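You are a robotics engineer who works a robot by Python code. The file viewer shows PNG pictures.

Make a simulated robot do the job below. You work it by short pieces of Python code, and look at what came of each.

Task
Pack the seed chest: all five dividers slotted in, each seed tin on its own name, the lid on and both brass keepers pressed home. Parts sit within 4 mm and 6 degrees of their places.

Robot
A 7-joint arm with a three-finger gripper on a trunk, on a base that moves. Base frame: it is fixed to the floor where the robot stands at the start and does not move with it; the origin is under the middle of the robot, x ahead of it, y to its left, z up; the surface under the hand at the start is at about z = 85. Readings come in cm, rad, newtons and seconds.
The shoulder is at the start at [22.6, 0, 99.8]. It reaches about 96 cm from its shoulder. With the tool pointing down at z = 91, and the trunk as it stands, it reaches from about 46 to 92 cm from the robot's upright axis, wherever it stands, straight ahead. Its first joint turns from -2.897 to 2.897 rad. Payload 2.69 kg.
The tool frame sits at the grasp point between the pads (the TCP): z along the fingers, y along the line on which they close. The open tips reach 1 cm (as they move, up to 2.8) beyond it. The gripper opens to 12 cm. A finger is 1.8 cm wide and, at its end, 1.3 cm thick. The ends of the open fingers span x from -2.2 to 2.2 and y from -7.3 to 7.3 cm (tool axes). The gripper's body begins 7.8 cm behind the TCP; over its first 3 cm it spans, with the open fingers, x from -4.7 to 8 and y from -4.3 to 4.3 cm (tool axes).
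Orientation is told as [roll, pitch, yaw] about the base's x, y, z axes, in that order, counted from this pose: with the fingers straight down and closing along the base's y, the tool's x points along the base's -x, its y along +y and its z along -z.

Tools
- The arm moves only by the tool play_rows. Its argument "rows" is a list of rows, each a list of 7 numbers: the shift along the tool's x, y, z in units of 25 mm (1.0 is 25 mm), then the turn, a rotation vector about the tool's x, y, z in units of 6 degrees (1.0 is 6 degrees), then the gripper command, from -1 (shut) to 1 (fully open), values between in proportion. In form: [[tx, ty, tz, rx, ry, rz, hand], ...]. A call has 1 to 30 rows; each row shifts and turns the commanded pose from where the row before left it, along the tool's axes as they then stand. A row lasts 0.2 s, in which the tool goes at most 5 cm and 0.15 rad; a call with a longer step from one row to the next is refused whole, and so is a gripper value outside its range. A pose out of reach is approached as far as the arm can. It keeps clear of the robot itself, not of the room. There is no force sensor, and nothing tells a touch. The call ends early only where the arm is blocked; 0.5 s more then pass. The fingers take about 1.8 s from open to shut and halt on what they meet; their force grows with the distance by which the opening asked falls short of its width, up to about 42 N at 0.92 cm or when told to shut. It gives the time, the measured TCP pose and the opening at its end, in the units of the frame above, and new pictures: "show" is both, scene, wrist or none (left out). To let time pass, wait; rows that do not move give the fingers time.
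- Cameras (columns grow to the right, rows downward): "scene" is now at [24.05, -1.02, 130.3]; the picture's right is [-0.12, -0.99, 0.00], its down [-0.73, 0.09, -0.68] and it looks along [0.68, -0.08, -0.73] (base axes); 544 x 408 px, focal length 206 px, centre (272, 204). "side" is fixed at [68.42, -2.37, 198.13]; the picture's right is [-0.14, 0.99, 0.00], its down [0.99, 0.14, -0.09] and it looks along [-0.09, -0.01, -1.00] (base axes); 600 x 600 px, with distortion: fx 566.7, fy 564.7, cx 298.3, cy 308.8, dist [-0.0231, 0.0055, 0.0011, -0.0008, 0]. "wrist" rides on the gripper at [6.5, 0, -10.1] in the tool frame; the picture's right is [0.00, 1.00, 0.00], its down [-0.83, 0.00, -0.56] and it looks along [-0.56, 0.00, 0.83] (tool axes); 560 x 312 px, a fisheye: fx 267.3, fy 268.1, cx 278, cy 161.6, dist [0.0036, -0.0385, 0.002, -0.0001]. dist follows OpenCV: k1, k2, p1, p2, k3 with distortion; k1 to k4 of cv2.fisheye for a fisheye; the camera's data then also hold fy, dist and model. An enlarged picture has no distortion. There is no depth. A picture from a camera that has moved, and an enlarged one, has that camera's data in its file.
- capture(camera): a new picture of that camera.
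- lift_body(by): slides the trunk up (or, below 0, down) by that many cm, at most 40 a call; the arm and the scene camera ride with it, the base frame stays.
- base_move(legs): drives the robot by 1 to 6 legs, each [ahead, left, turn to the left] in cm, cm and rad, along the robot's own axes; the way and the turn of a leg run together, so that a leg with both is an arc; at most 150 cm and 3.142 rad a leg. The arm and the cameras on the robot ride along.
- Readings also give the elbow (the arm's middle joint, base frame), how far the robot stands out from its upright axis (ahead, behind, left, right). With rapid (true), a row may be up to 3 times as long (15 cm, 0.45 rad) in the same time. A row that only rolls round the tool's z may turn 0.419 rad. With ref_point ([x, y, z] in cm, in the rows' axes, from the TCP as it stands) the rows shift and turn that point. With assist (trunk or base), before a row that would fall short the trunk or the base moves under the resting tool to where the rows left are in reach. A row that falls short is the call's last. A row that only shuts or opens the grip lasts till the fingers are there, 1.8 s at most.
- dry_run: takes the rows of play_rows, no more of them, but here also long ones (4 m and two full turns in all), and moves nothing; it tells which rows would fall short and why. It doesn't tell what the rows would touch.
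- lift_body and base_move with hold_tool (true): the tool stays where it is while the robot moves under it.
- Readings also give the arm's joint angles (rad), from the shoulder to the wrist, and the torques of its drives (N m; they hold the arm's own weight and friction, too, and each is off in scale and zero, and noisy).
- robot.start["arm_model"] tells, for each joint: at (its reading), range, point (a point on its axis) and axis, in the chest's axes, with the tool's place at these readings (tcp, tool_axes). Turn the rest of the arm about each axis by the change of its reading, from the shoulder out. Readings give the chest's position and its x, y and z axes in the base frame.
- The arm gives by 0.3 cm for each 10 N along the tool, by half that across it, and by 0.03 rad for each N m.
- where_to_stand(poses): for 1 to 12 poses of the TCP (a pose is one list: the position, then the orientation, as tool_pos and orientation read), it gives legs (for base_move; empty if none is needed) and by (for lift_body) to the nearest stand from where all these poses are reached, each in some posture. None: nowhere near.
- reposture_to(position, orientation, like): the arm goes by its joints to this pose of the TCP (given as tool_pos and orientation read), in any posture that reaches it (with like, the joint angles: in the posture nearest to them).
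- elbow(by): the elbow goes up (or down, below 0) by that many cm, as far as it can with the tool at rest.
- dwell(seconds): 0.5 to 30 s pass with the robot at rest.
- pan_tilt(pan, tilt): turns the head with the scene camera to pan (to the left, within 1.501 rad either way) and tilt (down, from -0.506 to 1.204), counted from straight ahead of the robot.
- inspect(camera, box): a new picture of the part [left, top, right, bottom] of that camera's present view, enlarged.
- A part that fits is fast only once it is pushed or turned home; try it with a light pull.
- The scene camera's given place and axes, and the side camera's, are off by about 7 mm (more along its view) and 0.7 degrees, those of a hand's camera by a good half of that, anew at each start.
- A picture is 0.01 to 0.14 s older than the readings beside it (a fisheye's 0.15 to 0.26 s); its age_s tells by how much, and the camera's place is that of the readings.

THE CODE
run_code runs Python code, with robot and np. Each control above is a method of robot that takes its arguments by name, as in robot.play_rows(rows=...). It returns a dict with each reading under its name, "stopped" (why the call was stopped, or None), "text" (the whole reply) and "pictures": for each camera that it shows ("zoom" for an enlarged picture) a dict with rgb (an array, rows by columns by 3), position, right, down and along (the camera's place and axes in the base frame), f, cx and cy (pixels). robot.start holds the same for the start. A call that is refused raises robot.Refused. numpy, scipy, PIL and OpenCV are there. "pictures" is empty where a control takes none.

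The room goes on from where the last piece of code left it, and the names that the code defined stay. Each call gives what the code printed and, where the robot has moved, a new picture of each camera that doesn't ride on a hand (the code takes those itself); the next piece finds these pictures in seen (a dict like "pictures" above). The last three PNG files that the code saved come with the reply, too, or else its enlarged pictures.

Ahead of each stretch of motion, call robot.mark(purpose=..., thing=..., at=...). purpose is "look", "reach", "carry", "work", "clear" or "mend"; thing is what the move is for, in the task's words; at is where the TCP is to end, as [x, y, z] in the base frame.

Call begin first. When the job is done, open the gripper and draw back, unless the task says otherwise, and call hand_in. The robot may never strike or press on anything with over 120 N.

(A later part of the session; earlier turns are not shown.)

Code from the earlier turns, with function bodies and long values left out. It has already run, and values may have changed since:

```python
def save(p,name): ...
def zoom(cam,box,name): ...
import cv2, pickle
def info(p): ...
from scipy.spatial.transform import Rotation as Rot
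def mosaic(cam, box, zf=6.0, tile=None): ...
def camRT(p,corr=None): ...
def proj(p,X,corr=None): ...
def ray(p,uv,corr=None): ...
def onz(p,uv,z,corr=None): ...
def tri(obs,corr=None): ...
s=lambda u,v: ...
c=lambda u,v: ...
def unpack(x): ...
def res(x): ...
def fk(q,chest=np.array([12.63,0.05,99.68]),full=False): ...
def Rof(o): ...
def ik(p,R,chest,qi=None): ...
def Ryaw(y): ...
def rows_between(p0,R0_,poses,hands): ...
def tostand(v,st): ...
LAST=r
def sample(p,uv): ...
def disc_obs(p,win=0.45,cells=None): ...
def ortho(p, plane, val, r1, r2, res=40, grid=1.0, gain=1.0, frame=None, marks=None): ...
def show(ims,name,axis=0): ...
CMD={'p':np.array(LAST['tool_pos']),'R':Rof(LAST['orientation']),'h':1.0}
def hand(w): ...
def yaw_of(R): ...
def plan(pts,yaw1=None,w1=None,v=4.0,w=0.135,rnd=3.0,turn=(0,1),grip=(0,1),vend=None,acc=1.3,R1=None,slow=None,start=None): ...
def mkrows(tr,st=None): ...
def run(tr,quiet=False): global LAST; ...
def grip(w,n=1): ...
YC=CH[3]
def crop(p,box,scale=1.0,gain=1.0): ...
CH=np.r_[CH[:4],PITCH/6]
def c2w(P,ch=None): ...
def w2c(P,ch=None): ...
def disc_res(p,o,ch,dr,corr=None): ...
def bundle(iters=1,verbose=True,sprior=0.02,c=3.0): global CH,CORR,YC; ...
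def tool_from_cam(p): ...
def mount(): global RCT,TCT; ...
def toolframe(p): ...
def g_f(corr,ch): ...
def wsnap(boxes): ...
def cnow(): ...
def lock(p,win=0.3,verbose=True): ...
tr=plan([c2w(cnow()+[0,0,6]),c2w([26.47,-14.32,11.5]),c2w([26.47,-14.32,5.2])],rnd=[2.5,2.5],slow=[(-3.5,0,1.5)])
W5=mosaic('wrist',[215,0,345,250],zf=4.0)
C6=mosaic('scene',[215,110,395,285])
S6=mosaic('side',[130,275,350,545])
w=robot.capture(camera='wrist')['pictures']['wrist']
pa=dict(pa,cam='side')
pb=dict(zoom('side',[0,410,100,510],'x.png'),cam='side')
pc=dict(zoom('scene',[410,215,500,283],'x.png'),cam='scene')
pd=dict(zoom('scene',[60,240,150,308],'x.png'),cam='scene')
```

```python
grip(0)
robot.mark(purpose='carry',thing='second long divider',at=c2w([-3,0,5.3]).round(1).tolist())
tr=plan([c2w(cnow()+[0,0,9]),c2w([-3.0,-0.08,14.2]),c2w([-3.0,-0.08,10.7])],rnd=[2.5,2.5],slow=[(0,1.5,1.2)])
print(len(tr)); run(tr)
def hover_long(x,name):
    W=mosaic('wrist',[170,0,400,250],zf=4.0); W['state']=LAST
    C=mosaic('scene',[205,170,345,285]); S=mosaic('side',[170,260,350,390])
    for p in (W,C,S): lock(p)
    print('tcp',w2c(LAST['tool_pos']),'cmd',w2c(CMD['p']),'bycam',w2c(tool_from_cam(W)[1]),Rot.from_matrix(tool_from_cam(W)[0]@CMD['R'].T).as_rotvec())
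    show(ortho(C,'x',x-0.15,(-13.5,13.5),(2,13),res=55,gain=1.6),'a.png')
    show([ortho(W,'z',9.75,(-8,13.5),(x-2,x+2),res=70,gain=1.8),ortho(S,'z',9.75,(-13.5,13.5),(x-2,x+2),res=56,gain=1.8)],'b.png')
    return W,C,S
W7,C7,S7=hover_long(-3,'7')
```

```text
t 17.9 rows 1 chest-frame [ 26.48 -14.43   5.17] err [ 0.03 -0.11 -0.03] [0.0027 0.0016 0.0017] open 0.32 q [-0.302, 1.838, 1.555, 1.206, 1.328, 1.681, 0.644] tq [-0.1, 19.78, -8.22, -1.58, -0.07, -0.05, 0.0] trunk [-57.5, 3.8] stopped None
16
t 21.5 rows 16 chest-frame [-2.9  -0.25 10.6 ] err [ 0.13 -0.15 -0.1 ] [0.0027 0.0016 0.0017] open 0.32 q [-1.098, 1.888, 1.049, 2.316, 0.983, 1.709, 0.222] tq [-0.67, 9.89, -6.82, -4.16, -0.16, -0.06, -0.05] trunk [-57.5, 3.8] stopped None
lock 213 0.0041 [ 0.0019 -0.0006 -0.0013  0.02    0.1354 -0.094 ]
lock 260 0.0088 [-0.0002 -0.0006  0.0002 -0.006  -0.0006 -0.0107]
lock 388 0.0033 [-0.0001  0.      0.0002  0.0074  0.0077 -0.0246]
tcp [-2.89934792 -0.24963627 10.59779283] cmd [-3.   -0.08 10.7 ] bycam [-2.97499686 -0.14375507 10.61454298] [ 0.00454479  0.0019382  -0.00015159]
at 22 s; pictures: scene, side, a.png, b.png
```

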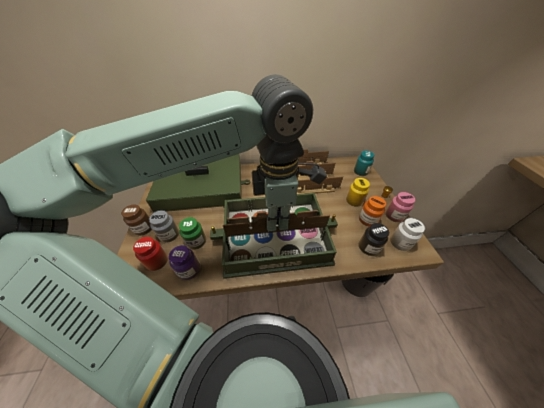

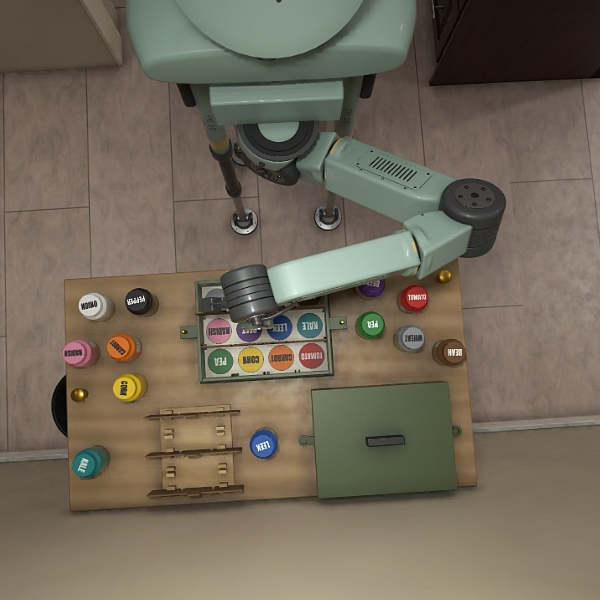

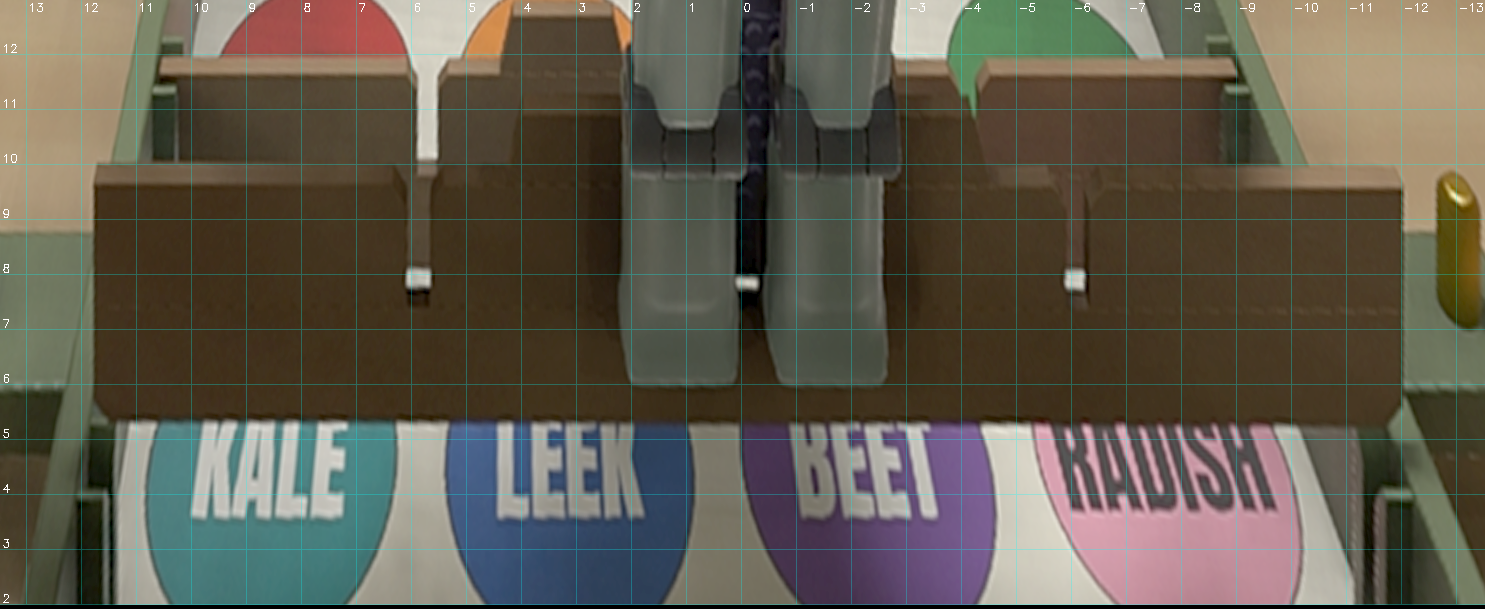

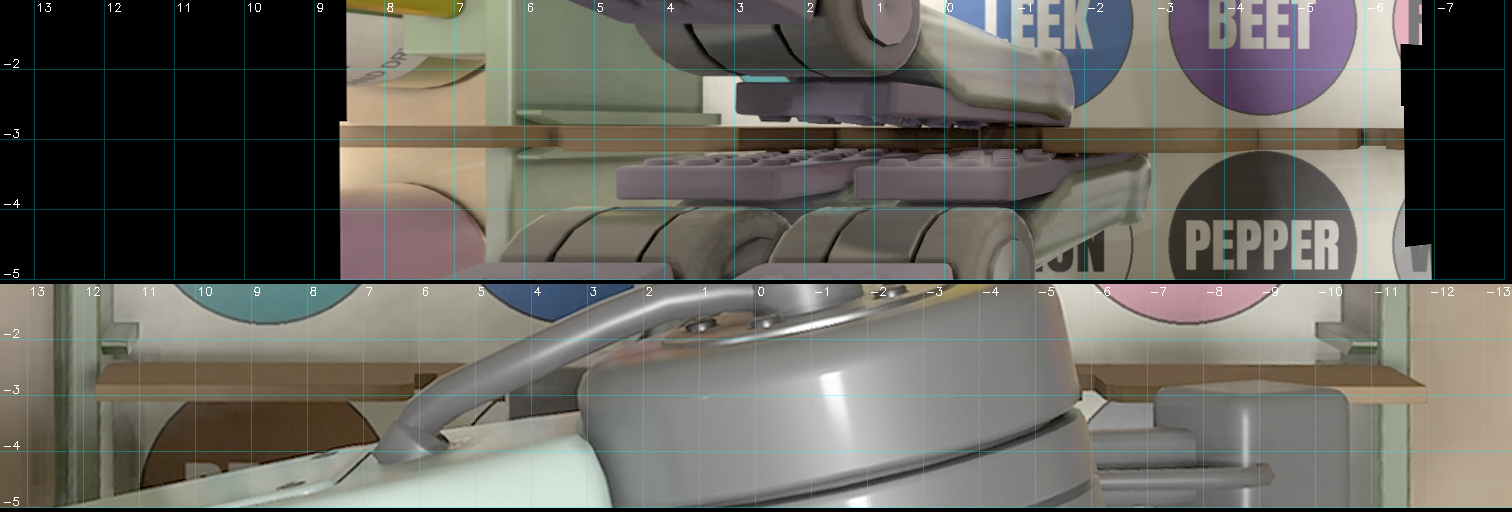

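```python
b=cnow()+[-0.03,0.1,0]
tr=plan([c2w(b+[0,0,-0.5]),c2w(b+[0,0,-5.35])],v=1.2,rnd=0.3,slow=[(0,1.6,0.6)],acc=0.8)
run(tr)
C8=mosaic('scene',[205,200,345,285]); lock(C8)
show(ortho(C8,'x',-3.15,(-13.5,13.5),(-2,7),res=55,gain=1.6),'a.png')
```

```text
t 23.2 rows 7 chest-frame [-2.94 -0.16  5.41] err [ 0.12 -0.16  0.06] [0.0027 0.0016 0.0017] open 0.32 q [-1.105, 1.833, 1.171, 2.4, 1.101, 1.635, 0.201] tq [-0.07, 9.77, -5.89, -2.78, -0.03, -0.24, 0.04] trunk [-57.5, 3.8] stopped None
lock 167 0.009 [ 0.0001 -0.0003 -0.0005  0.0073  0.0027 -0.0019]
at 23 s; pictures: scene, side, a.png
```

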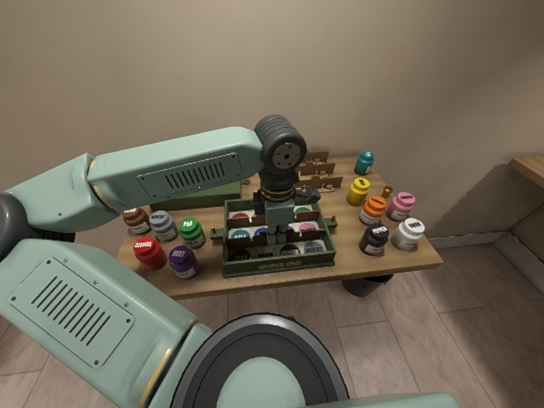

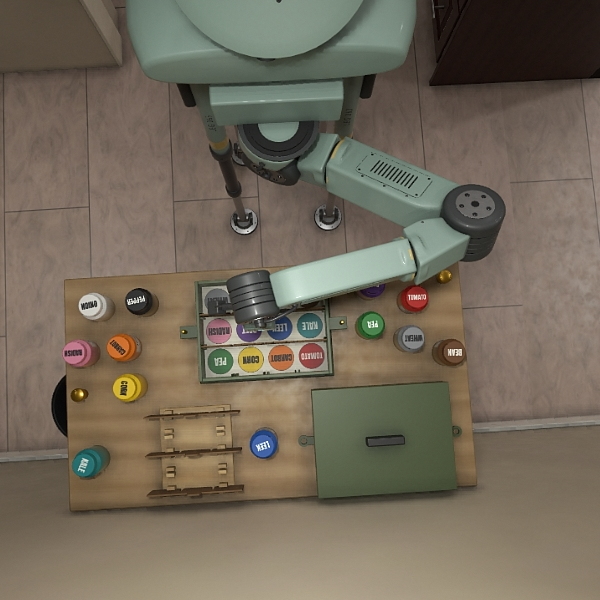

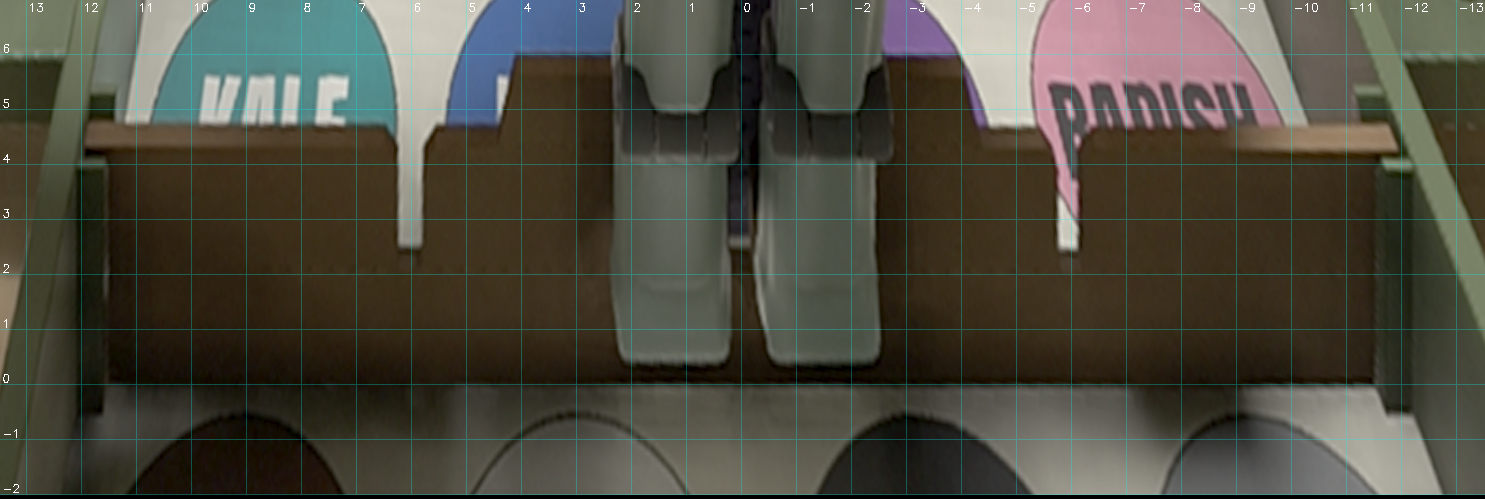

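```python
def side_rack():
    S=mosaic('side',[130,395,270,505]); show(ortho(S,'z',4.15,(-27,-2),(13,33),res=36,gain=1.5),'c.png')
side_rack()
robot.mark(purpose='clear',thing='second long divider',at=c2w(cnow()+[0,0,5]).round(1).tolist())
grip(1.8)
def reach_div(x,name,z=5.4):
    robot.mark(purpose='reach',thing=name,at=c2w([x,-14.32,z]).round(1).tolist())
    tr=plan([c2w(cnow()*[1,1,0]+[0,0,11.3]),c2w([x,-14.32,11.5]),c2w([x,-14.32,z])],rnd=[2.5,2.5],slow=[(-3.5,0,1.5)],yaw1=YC+np.pi/2-0.001,turn=(4,-4))
    run(tr)
    W=mosaic('wrist',[215,0,345,250],zf=4.0); W['state']=LAST
    print('bycam',w2c(tool_from_cam(W)[1]))
    show([ortho(W,'z',z-4.15,(-3,3),(-8,7),res=60,gain=1.7,grid=0.5,frame=toolframe(W))],'a.png')
reach_div(15.7,'first short divider')
```

```text
t 24.0 rows 1 chest-frame [-3.01 -0.02  5.29] err [ 0.03 -0.04 -0.06] [0.0027 0.0016 0.0017] open 1.8 q [-1.107, 1.831, 1.173, 2.403, 1.105, 1.634, 0.201] tq [-0.14, 10.07, -6.68, -3.63, -0.09, -0.05, 0.0] trunk [-57.5, 3.8] stopped None
t 27.2 rows 14 chest-frame [ 15.65 -14.31   5.32] err [-0.05 -0.   -0.08] [0.0027 0.0016 0.0016] open 1.8 q [-0.487, 1.888, 1.485, 1.672, 1.248, 1.621, 0.358] tq [-0.21, 15.53, -8.88, -2.36, -0.05, -0.11, 0.03] trunk [-57.5, 3.8] stopped None
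bycam [ 15.71717833 -14.50888513   5.35143737]
at 27 s; pictures: scene, side, c.png, a.png
```

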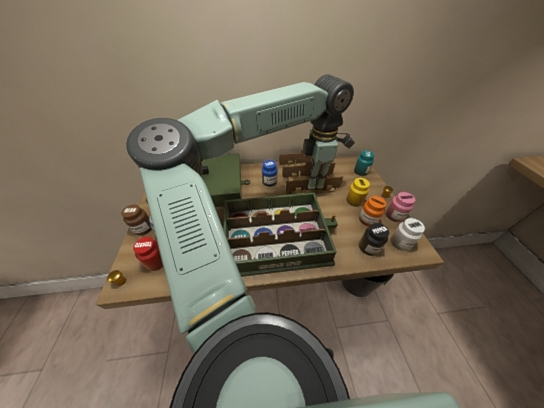

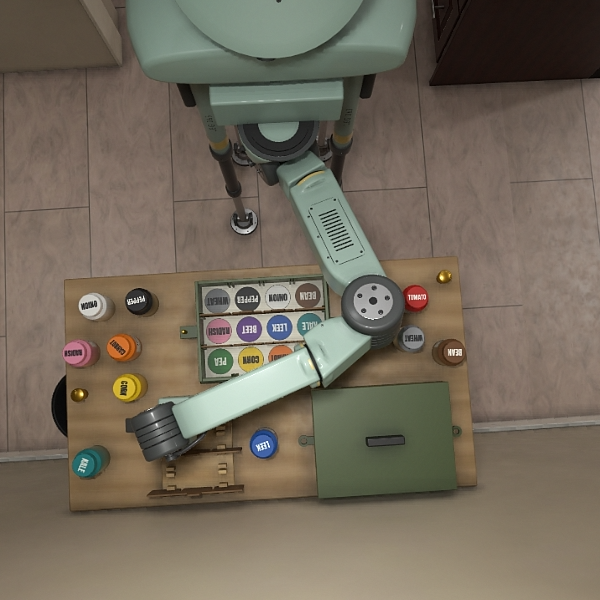

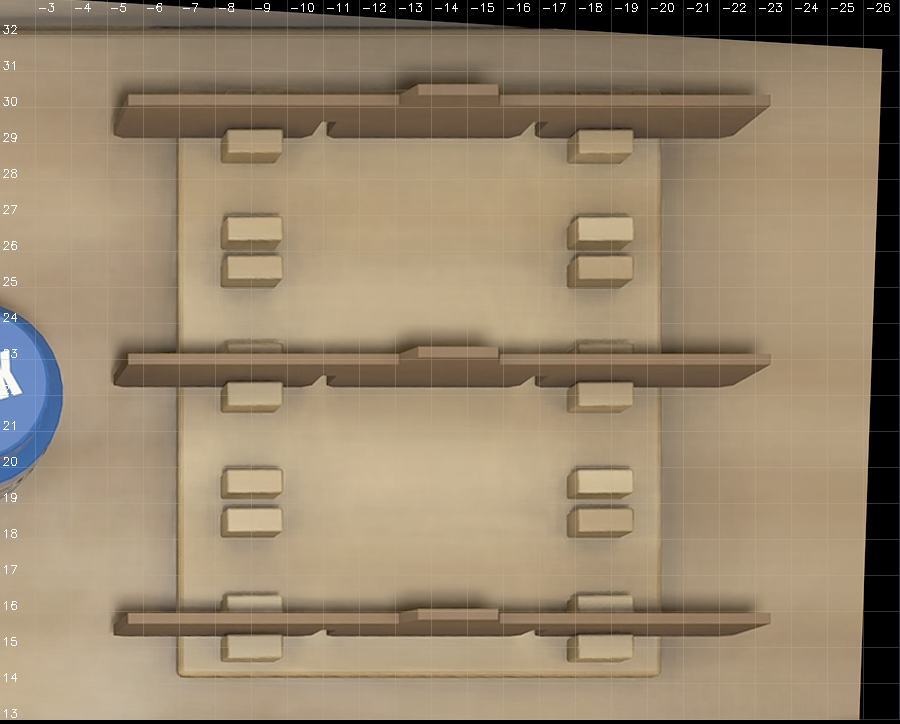

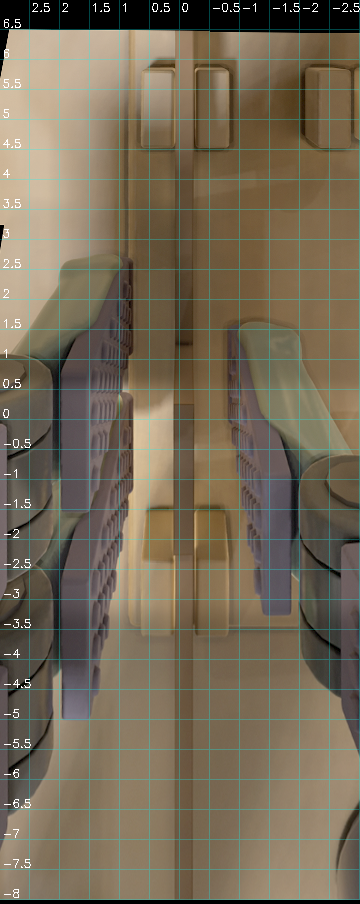

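```python
grip(0)
def hover_short(y,ztop=9.7):
    W=mosaic('wrist',[170,0,400,250],zf=4.0); W['state']=LAST
    C=mosaic('scene',[215,170,345,285]); S=mosaic('side',[190,260,350,390])
    for p in (W,C,S): lock(p)
    print('tcp',w2c(LAST['tool_pos']),'cmd',w2c(CMD['p']),'bycam',w2c(tool_from_cam(W)[1]),Rot.from_matrix(tool_from_cam(W)[0]@CMD['R'].T).as_rotvec())
    show([ortho(W,'z',ztop,(y-2.5,y+2.5),(-10,10),res=55,gain=1.8),ortho(S,'z',ztop,(y-2.5,y+2.5),(-10,10),res=55,gain=1.8),ortho(C,'z',ztop,(y-2.5,y+2.5),(-10,10),res=55,gain=1.8),ortho(C,'z',ztop-4.37,(y-2.5,y+2.5),(-10,10),res=55,gain=1.8)],'a.png',axis=1)
    save(C,'b.png')
    return W,C,S
def carry_short(y,name,zh=10.9,dx=0,dy=0):
    robot.mark(purpose='carry',thing=name,at=c2w([0,y,zh-5.3]).round(1).tolist())
    tr=plan([c2w(cnow()*[1,1,0]+[0,0,zh+3.5]),c2w([dx,y+dy,zh+3.3]),c2w([dx,y+dy,zh])],rnd=[2.0,2.0],slow=[(0,1.5,1.2)],yaw1=YC-0.001,turn=(7.5,-2.2),R1=Ryaw(YC-0.001))
    print(len(tr),robot.dry_run(rows=mkrows(tr))['text']); run(tr)
carry_short(6,'first short divider')
W9,C9,S9=hover_short(6)
```

```text
t 28.2 rows 1 chest-frame [ 15.66 -14.32   5.31] err [-0.04 -0.   -0.09] [0.0027 0.0016 0.0016] open 0.32 q [-0.487, 1.888, 1.485, 1.672, 1.248, 1.621, 0.358] tq [-0.02, 15.9, -8.96, -2.4, -0.08, -0.06, 0.0] trunk [-57.5, 3.8] stopped None
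19 every row is in reach
t 32.5 rows 19 chest-frame [ 0.06  6.04 10.77] err [ 0.05  0.05 -0.13] [-0.0043  0.0011  0.0024] open 0.32 q [-1.246, 1.852, 1.08, 2.246, 1.035, 1.749, 2.014] tq [-0.51, 10.73, -6.85, -3.71, 0.03, -0.13, -0.05] trunk [-57.5, 3.8] stopped None
lock 185 0.0034 [-0.0009 -0.0005 -0.0006 -0.1011 -0.0249 -0.0401]
lock 239 0.0097 [ 0.0002 -0.0001 -0.0002  0.0119 -0.0039 -0.0005]
lock 419 0.0032 [-0.0001 -0.0001 -0.0001 -0.0028  0.0067 -0.0197]
tcp [ 0.06182455  6.03637758 10.76666497] cmd [ 0.   6.  10.9] bycam [-0.03120887  6.06263948 10.69896393] [-0.00198061 -0.00074992  0.00063604]
at 32 s; pictures: scene, side, a.png, b.png
```

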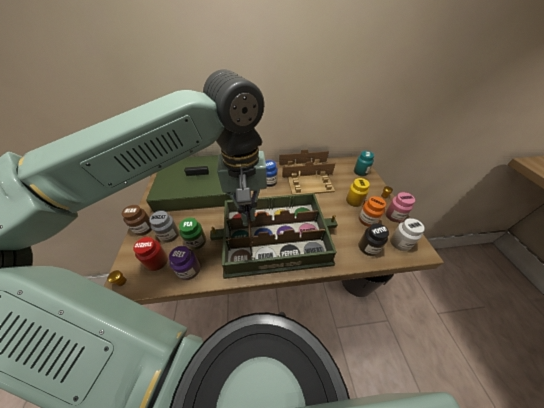

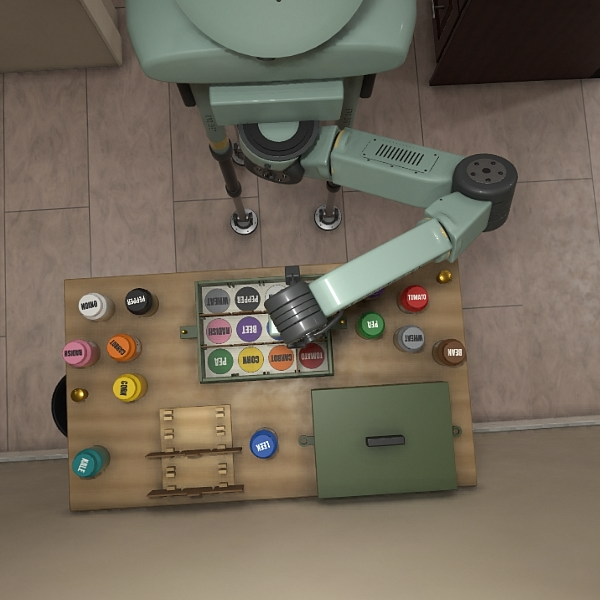

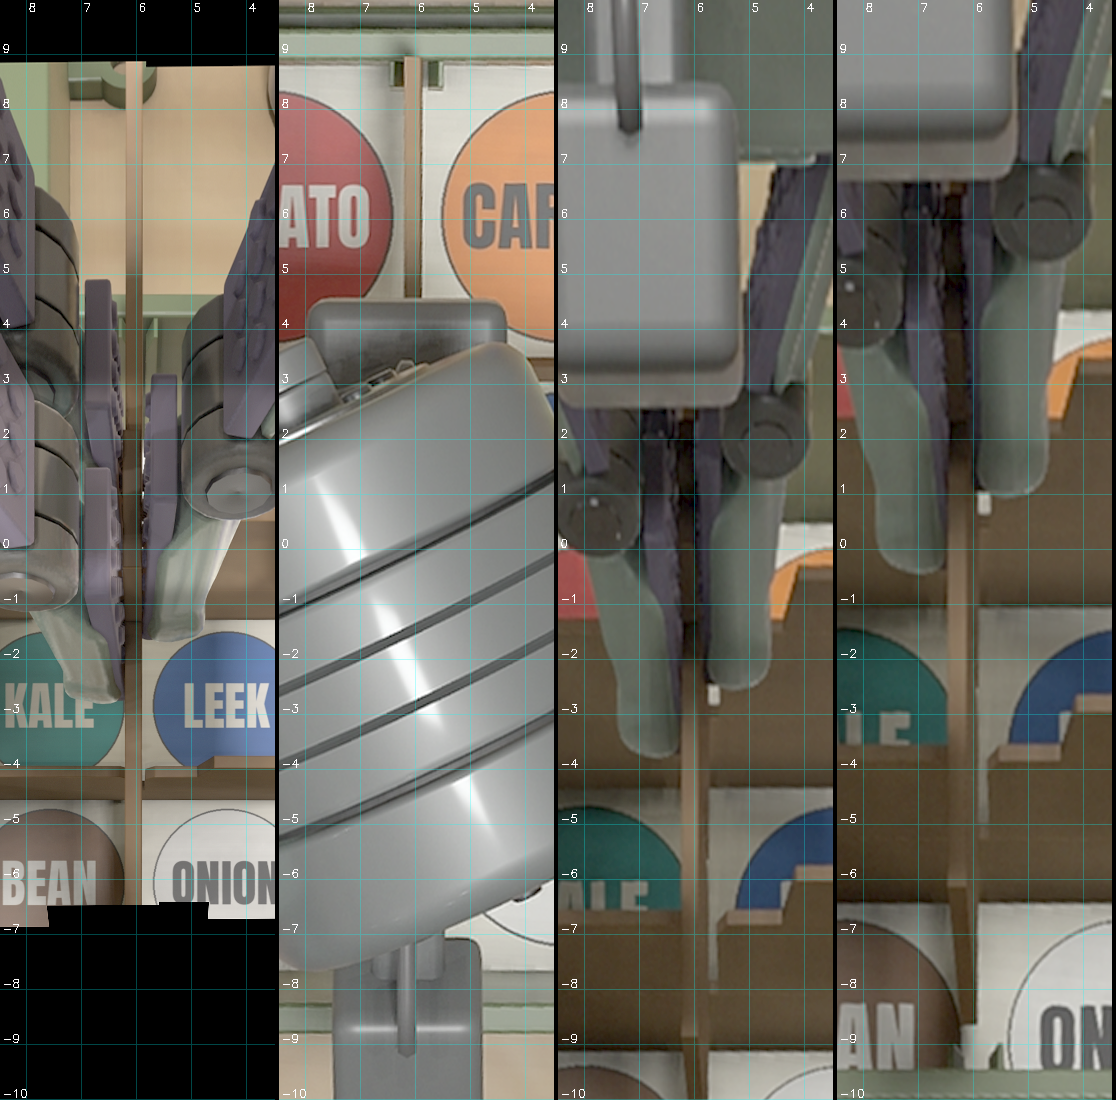

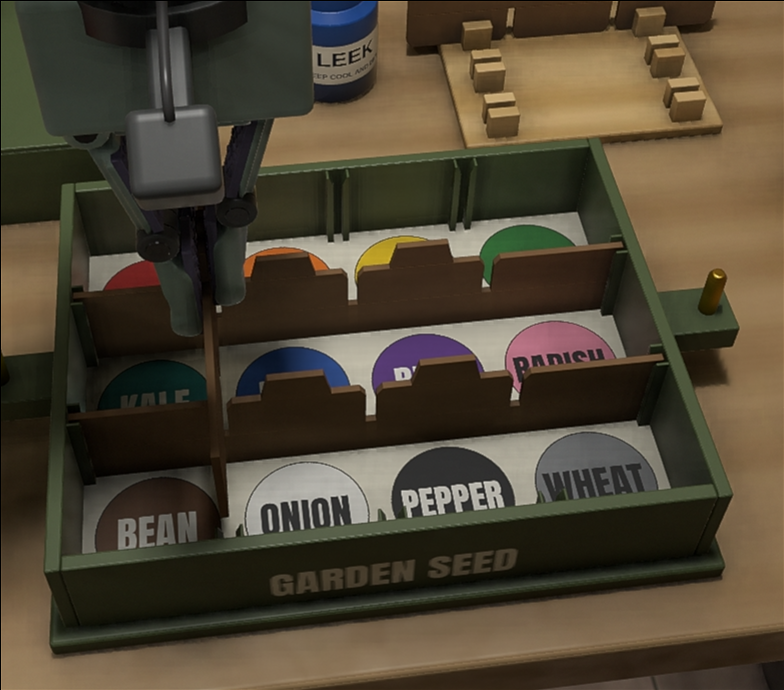

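```python
def lower_div(dx,dy,dz):
    b=cnow()+[dx,dy,0]
    run(plan([c2w(b+[0,0,-0.5]),c2w(b+[0,0,-dz])],v=1.2,rnd=0.3,slow=[(0,1.6,0.6)],acc=0.8))
def check_short(y):
    C=mosaic('scene',[215,185,345,285]); C['adj']=C9['adj'].copy(); lock(C); save(C,'b.png')
    S=mosaic('side',[190,260,350,390]); S['adj']=S9['adj']
    show([ortho(S,'z',4.4,(y-2.5,y+2.5),(-10,10),res=45,gain=1.8),ortho(C,'z',4.4,(y-2.5,y+2.5),(-10,10),res=45,gain=1.8)],'a.png',axis=1)
lower_div(-0.04,-0.05,5.35); check_short(6)
```

```text
t 34.2 rows 7 chest-frame [-0.04  6.07  5.5 ] err [-0.03  0.12 -0.05] [-0.0029 -0.0006  0.0044] open 0.32 q [-1.251, 1.785, 1.194, 2.328, 1.152, 1.682, 1.991] tq [-0.46, 10.59, -6.93, -2.67, 0.02, -0.14, -0.03] trunk [-57.5, 3.8] stopped None
lock 229 0.0103 [ 0.0001  0.     -0.0001  0.0185 -0.0017  0.0086]
at 34 s; pictures: scene, side, b.png, a.png
```

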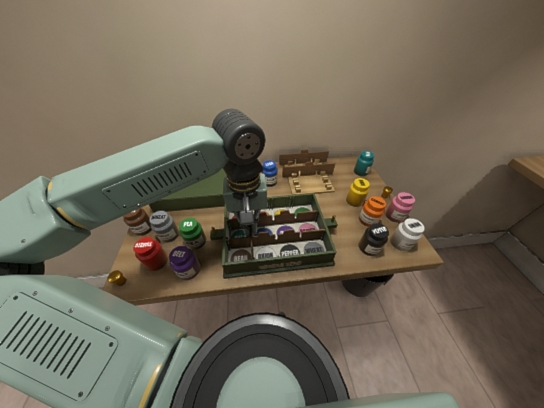

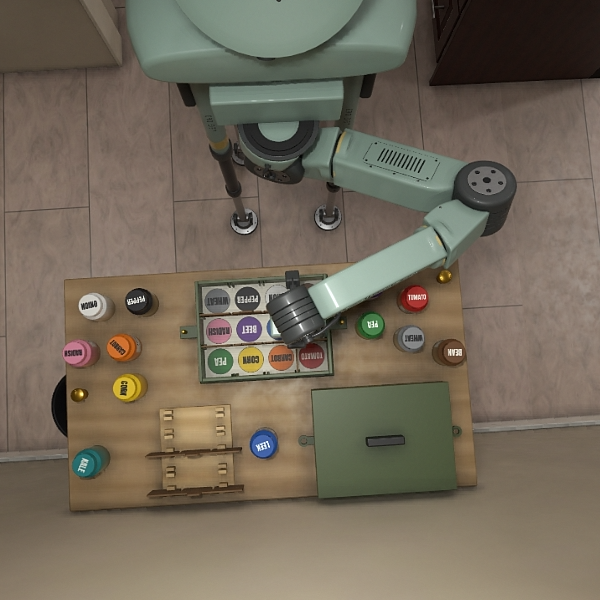

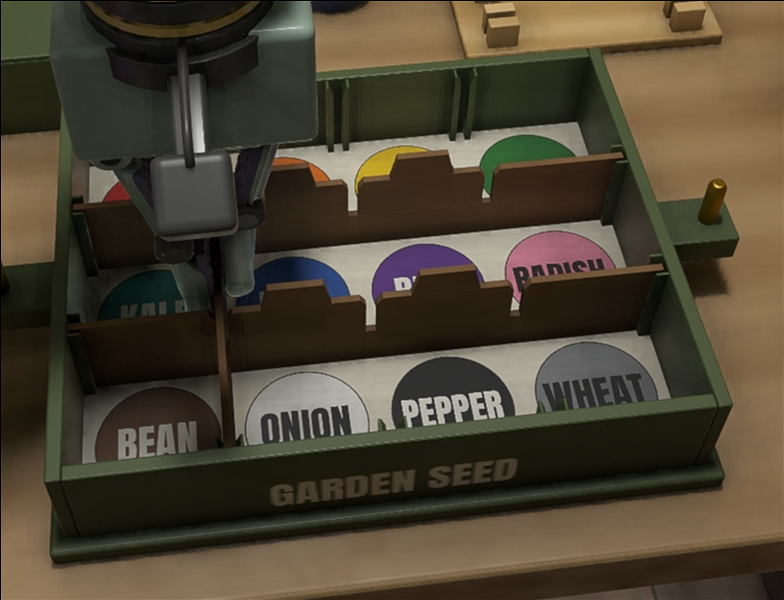

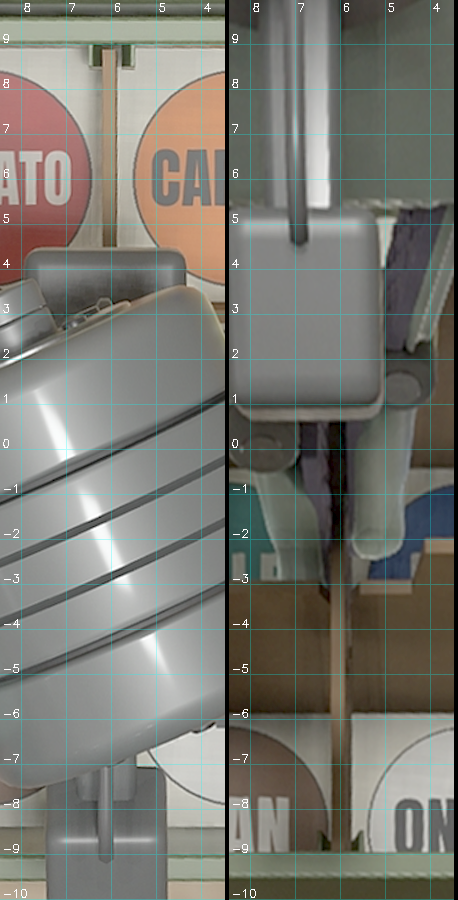

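```python
robot.mark(purpose='clear',thing='first short divider',at=c2w(cnow()+[0,0,5]).round(1).tolist())
grip(1.8)
def reach_div(x,name,z=5.4):
    robot.mark(purpose='reach',thing=name,at=c2w([x,-14.32,z]).round(1).tolist())
    tr=plan([c2w(cnow()*[1,1,0]+[0,0,11.5]),c2w([x,-14.32,11.7]),c2w([x,-14.32,z])],rnd=[2.3,2.3],slow=[(-3.5,0,1.5)],yaw1=YC+np.pi/2-0.001,turn=(4.2,-4.5))
    run(tr)
    W=mosaic('wrist',[215,0,345,250],zf=4.0); W['state']=LAST
    print('bycam',w2c(tool_from_cam(W)[1]))
    show([ortho(W,'z',z-4.15,(-3,3),(-8,7),res=60,gain=1.7,grid=0.5,frame=toolframe(W))],'a.png')
reach_div(22.9,'second short divider')
```

```text
t 35.0 rows 1 chest-frame [-0.03  6.07  5.49] err [-0.02  0.12 -0.06] [-0.0029 -0.0006  0.0044] open 1.8 q [-1.251, 1.785, 1.194, 2.328, 1.152, 1.682, 1.991] tq [0.04, 11.27, -7.02, -3.22, -0.1, -0.01, -0.02] trunk [-57.5, 3.8] stopped None
t 39.4 rows 20 chest-frame [ 22.9  -14.42   5.24] err [ 0.02 -0.1  -0.16] [ 0.0043 -0.0012 -0.0034] open 1.8 q [-0.375, 1.916, 1.604, 1.382, 1.23, 1.606, 0.564] tq [-0.46, 18.09, -8.54, -2.18, -0.04, -0.12, -0.02] trunk [-57.5, 3.8] stopped None
bycam [ 22.83614261 -14.37371681   5.28577224]
at 39 s; pictures: scene, side, a.png
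```

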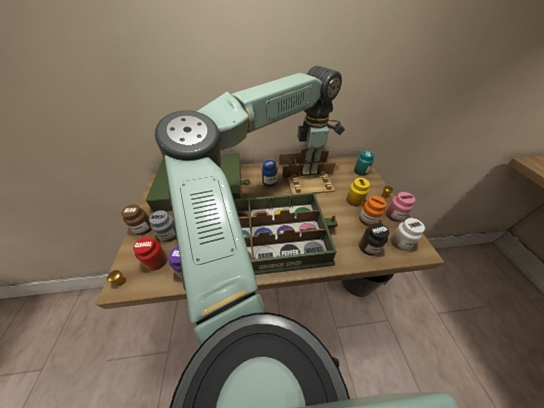

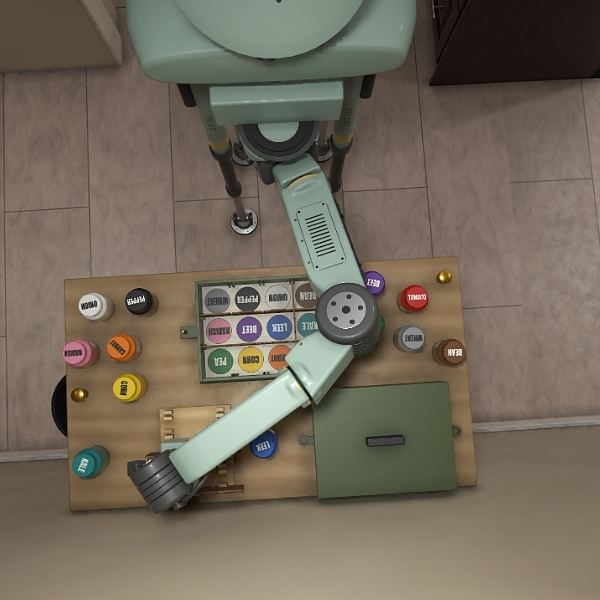

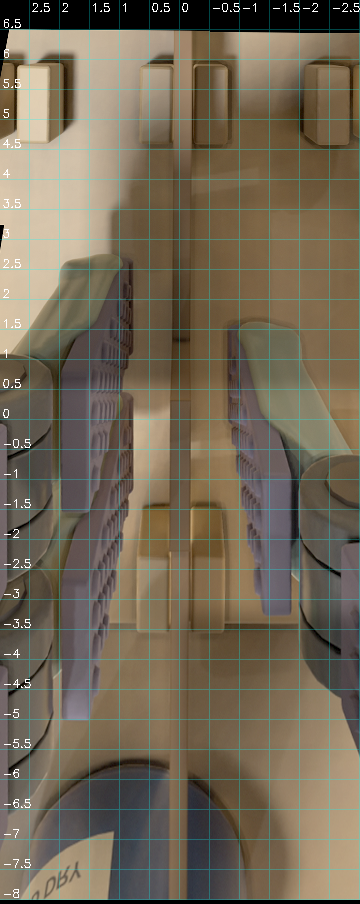

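```python
grip(0)
carry_short(0,'second short divider',dy=-0.05)
W10,C10,S10=hover_short(0)
```

```text
t 40.4 rows 1 chest-frame [ 22.89 -14.42   5.24] err [ 0.01 -0.1  -0.16] [ 0.0043 -0.0012 -0.0034] open 0.31 q [-0.375, 1.916, 1.604, 1.382, 1.23, 1.606, 0.564] tq [-0.02, 18.27, -8.54, -2.62, -0.07, -0.05, 0.0] trunk [-57.5, 3.8] stopped None
19 every row is in reach
t 44.7 rows 19 chest-frame [ 0.03 -0.09 10.79] err [ 0.04 -0.04 -0.11] [-0.0006  0.0029 -0.0006] open 0.31 q [-1.047, 1.855, 1.086, 2.231, 1.038, 1.754, 1.833] tq [0.43, 10.69, -6.87, -3.58, 0.0, -0.12, -0.07] trunk [-57.5, 3.8] stopped None
lock 220 0.0033 [-0.0022 -0.0004 -0.0014  0.0426  0.0479 -0.1707]
lock 232 0.0088 [ 0.0002 -0.0001 -0.0003  0.0153 -0.0057  0.0026]
lock 317 0.0029 [-0.     -0.     -0.      0.0003  0.0031 -0.0279]
tcp [ 0.03363464 -0.09439384 10.78653229] cmd [ 0.   -0.05 10.9 ] bycam [-0.07653174  0.00539229 10.61717911] [ 0.00013624  0.00308729 -0.00174016]
at 45 s; pictures: scene, side, a.png, b.png
```

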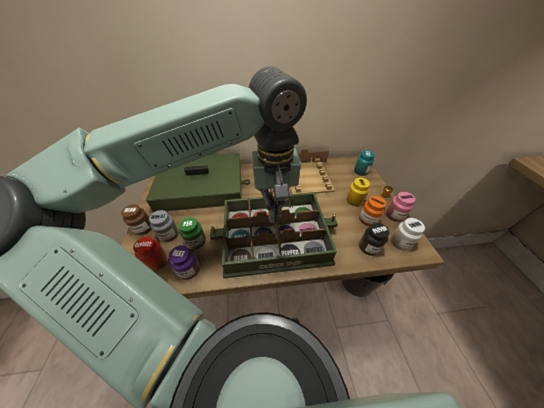

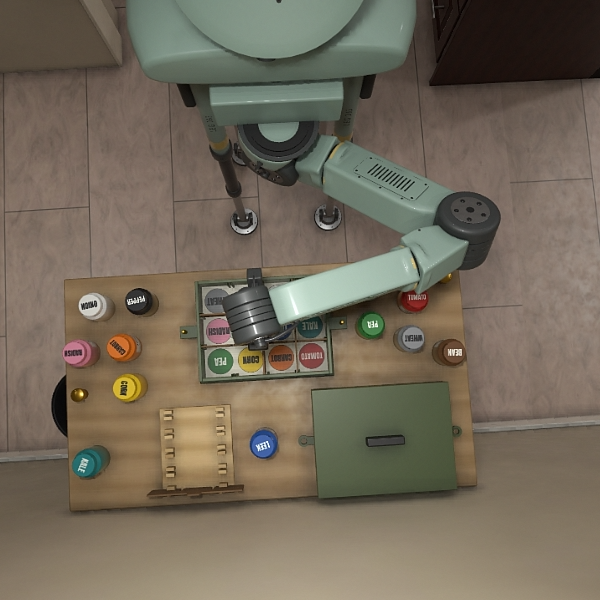

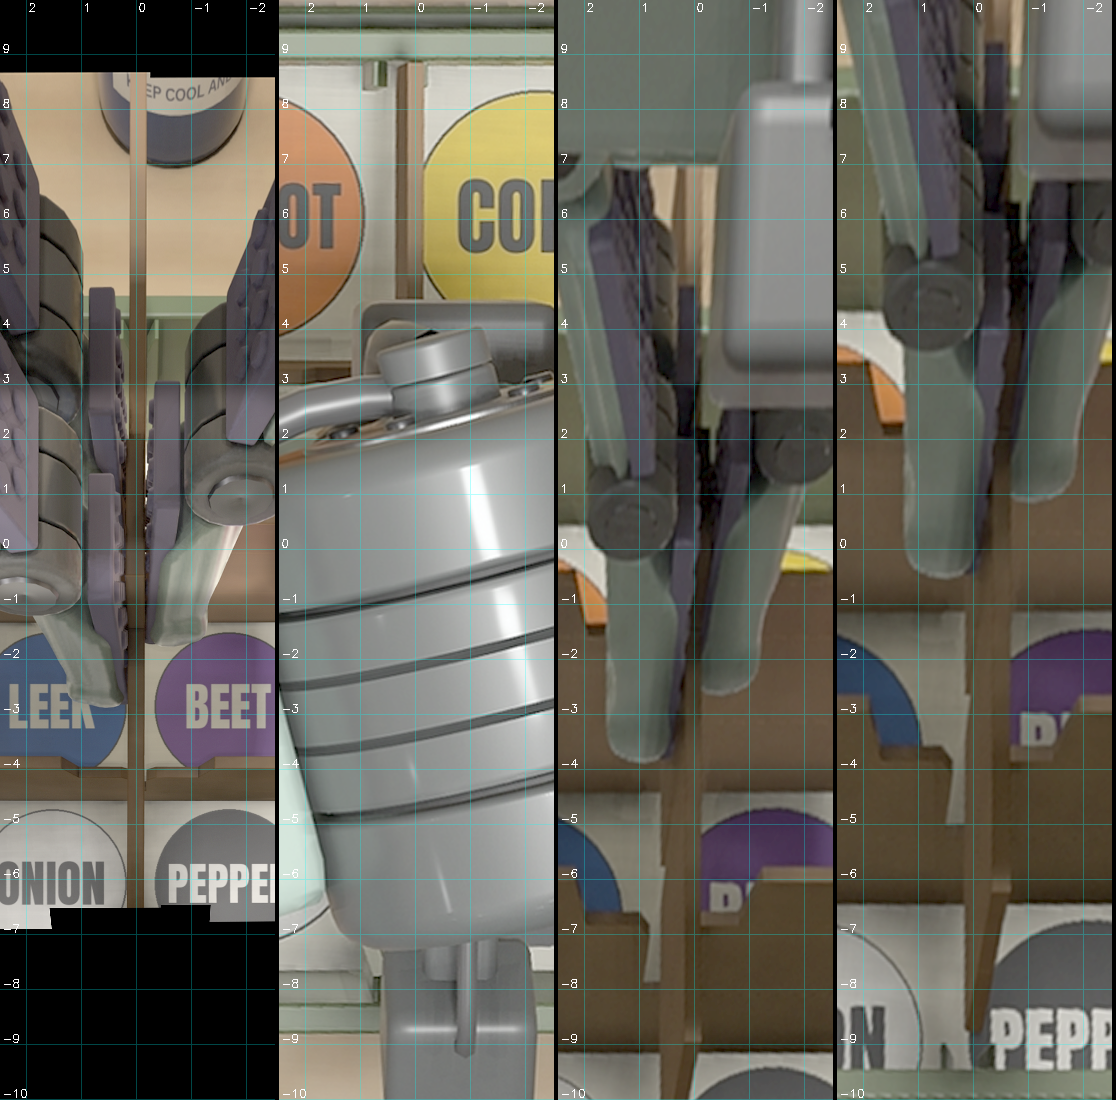

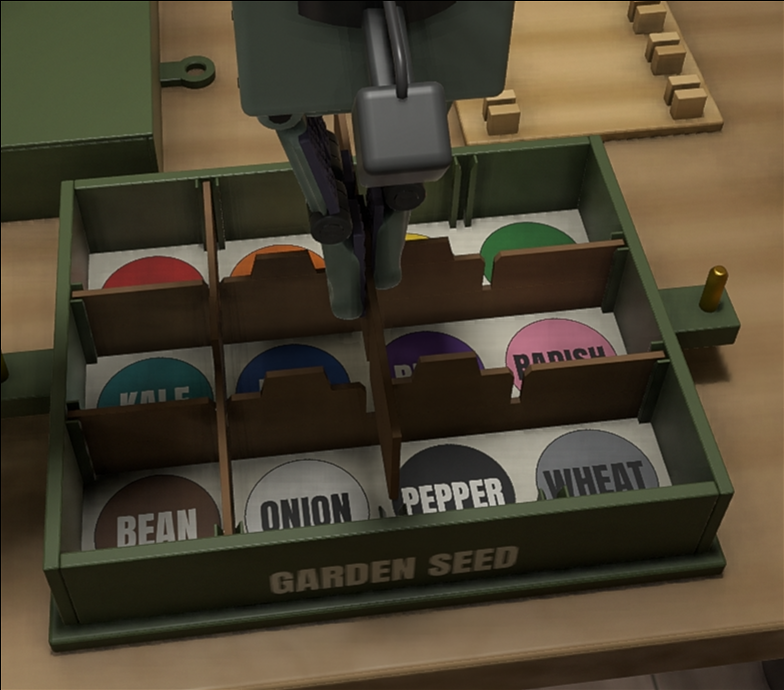

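```python
Cg=mosaic('scene',[235,60,325,230]); Cg['adj']=C10['adj']
tf=toolframe(W10)
show([ortho(Cg,'x',xx,(-7,7),(-28,4),res=32,gain=1.6,frame=tf)[::-1,::-1].copy() for xx in (3.3,0)],'c.png',axis=1)
lower_div(0.06,0,5.35); check_short(0)
```

```text
t 46.5 rows 7 chest-frame [ 0.18 -0.04  5.49] err [ 0.11  0.03 -0.06] [ 0.0014 -0.0018 -0.0006] open 0.31 q [-1.052, 1.791, 1.197, 2.311, 1.157, 1.686, 1.812] tq [-0.59, 10.59, -6.75, -2.45, -0.03, -0.15, -0.06] trunk [-57.5, 3.8] stopped None
lock 223 0.0092 [ 0.0004 -0.0005 -0.0004 -0.0018 -0.0048 -0.0156]
at 46 s; pictures: scene, side, c.png, b.png, a.png
```

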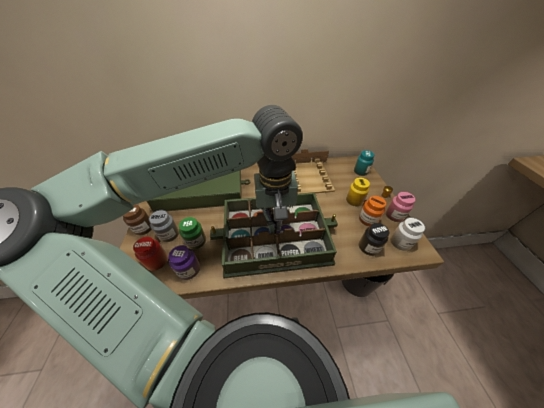

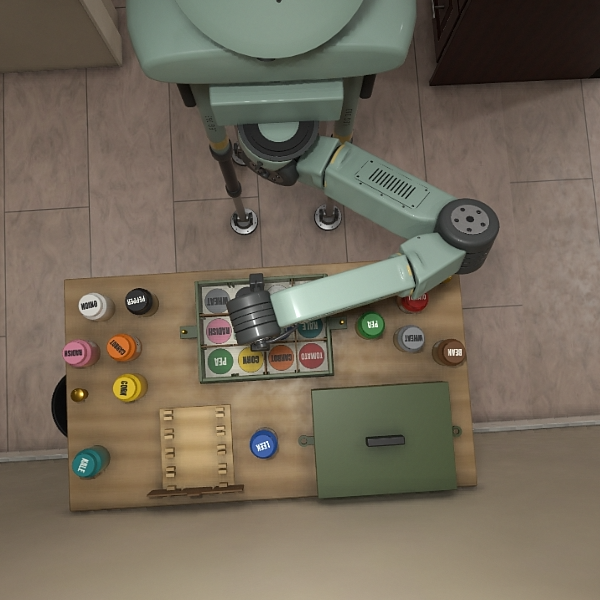

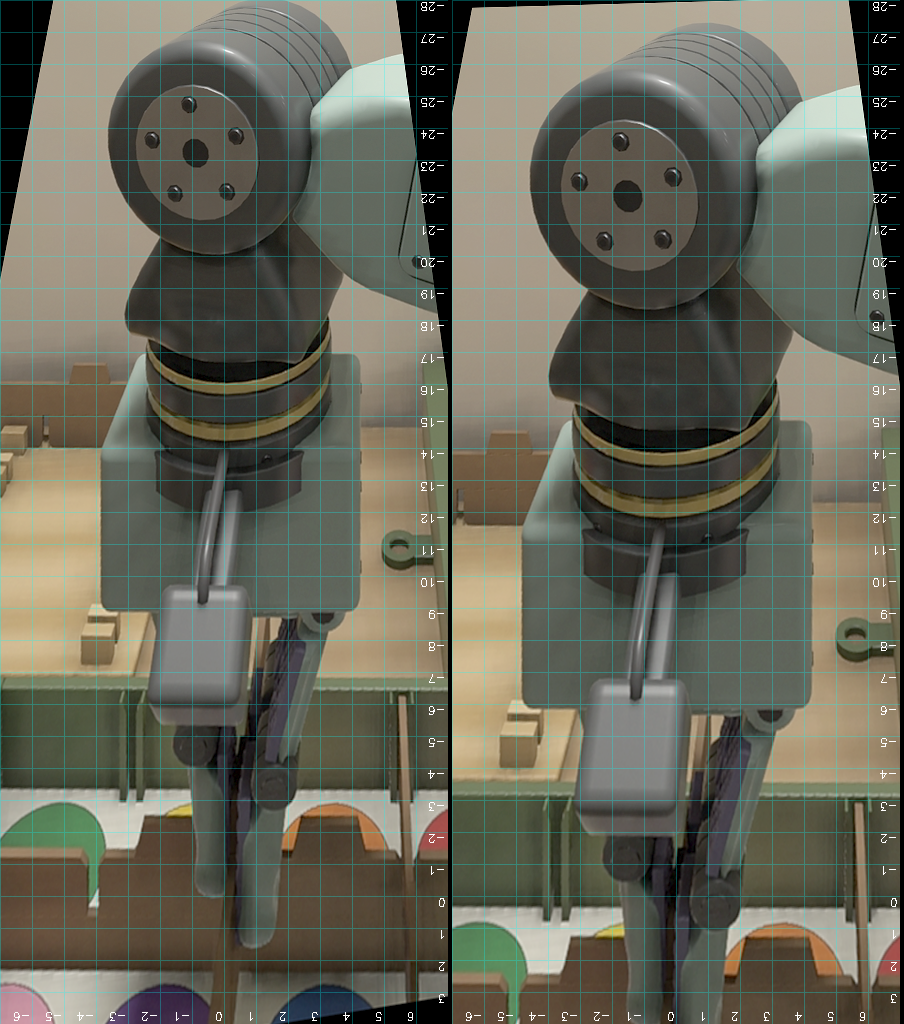

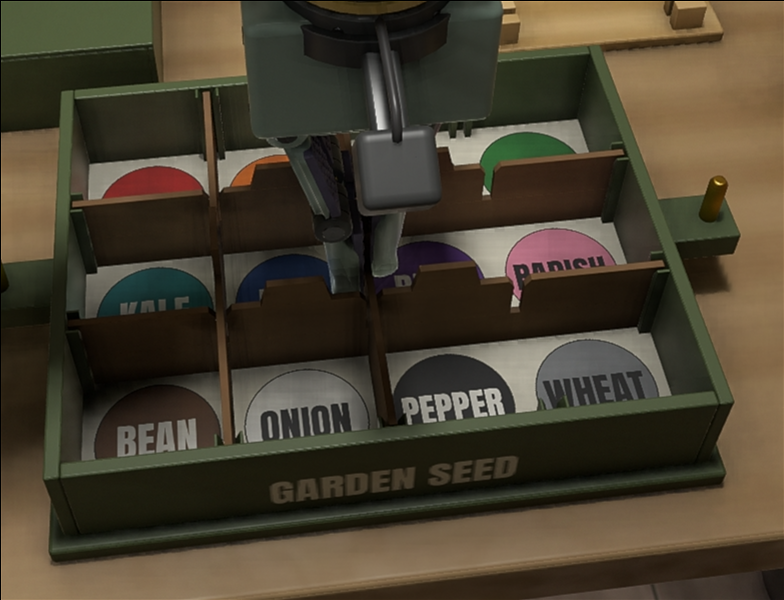

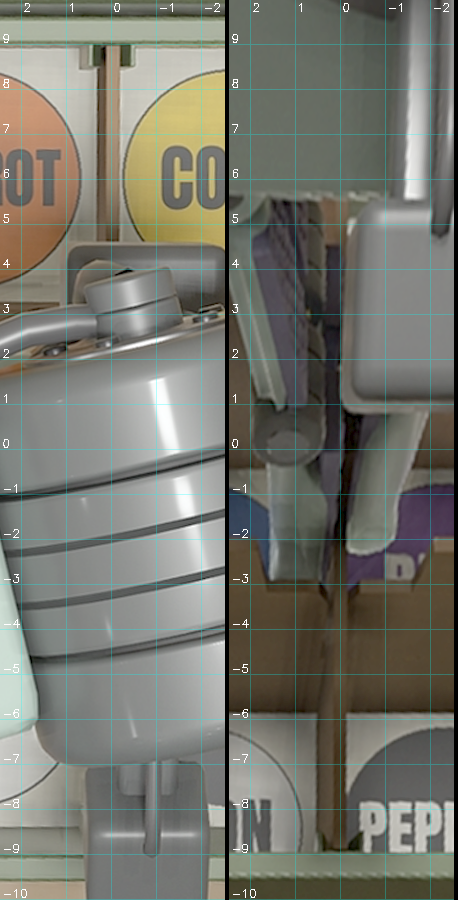

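```python
robot.mark(purpose='clear',thing='second short divider',at=c2w(cnow()+[0,0,5]).round(1).tolist())
grip(2.2)
Rc=Rot.from_euler('z',YC).as_matrix()
def ctilt(ax,deg): return Rc@Rot.from_rotvec(np.radians(deg)*np.array(ax,float)).as_matrix()@Rc.T
th=5.8; Rg=ctilt([0,1,0],-th)@Ryaw(YC+np.pi/2); up=np.array([-np.sin(np.radians(th)),0,np.cos(np.radians(th))])
g=np.array([29.5,-14.34,6.5])
robot.mark(purpose='reach',thing='third short divider',at=c2w(g).round(1).tolist())
tr=plan([c2w(cnow()*[1,1,0]+[0,0,11.5]),c2w(g+5.3*up),c2w(g)],rnd=[2.3,2.3],slow=[(-6,0,1.8),(-3,0,1.0)],yaw1=YC+np.pi/2,turn=(4.2,-7),R1=Rg)
print(len(tr),robot.dry_run(rows=mkrows(tr))['text'])
pts=np.array([[x,y,z] for x in(-2.2,2.2) for y in(-4.25,4.25) for z in(-7.8,-14)]+[[-4.7,y,z] for y in(-2,2) for z in(-8,-14)]+[[8,y,-10] for y in(-2,2)])
print([round(w2c(pts@t['R'].T+t['p'])[:,0].max(),2) for t in tr[-9:]])
run(tr)
W=mosaic('wrist',[215,0,345,250],zf=4.0); W['state']=LAST
print('bycam',w2c(tool_from_cam(W)[1]))
show([ortho(W,'z',6.4-4.15,(-3,3),(-8,7),res=60,gain=1.9,grid=0.5,frame=toolframe(W)),ortho(W,'z',6.4-5.45,(-3,3),(-8,7),res=60,gain=1.9,grid=0.5,frame=toolframe(W))],'a.png',axis=1)
```

```text
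t 47.2 rows 1 chest-frame [ 0.17 -0.04  5.48] err [ 0.1   0.03 -0.07] [ 0.0016 -0.0027 -0.0006] open 2.17 q [-1.052, 1.791, 1.197, 2.313, 1.159, 1.686, 1.81] tq [0.08, 10.96, -7.12, -3.25, -0.07, 0.01, 0.0] trunk [-57.5, 3.8] stopped None
22 every row is in reach
[np.float64(24.98), np.float64(27.08), np.float64(29.55), np.float64(31.39), np.float64(32.44), np.float64(32.65), np.float64(32.75), np.float64(32.84), np.float64(32.92)]
t 52.0 rows 22 chest-frame [ 29.45 -14.28   6.48] err [-0.06  0.05 -0.02] [-0.0004 -0.0029 -0.0034] open 2.17 q [-0.284, 1.881, 1.604, 1.162, 1.351, 1.599, 0.689] tq [-0.41, 20.1, -8.03, -1.85, 0.11, -0.25, -0.04] trunk [-57.5, 3.8] stopped None
bycam [ 29.50891944 -14.38300878   6.42630976]
at 52 s; pictures: scene, side, a.png
```

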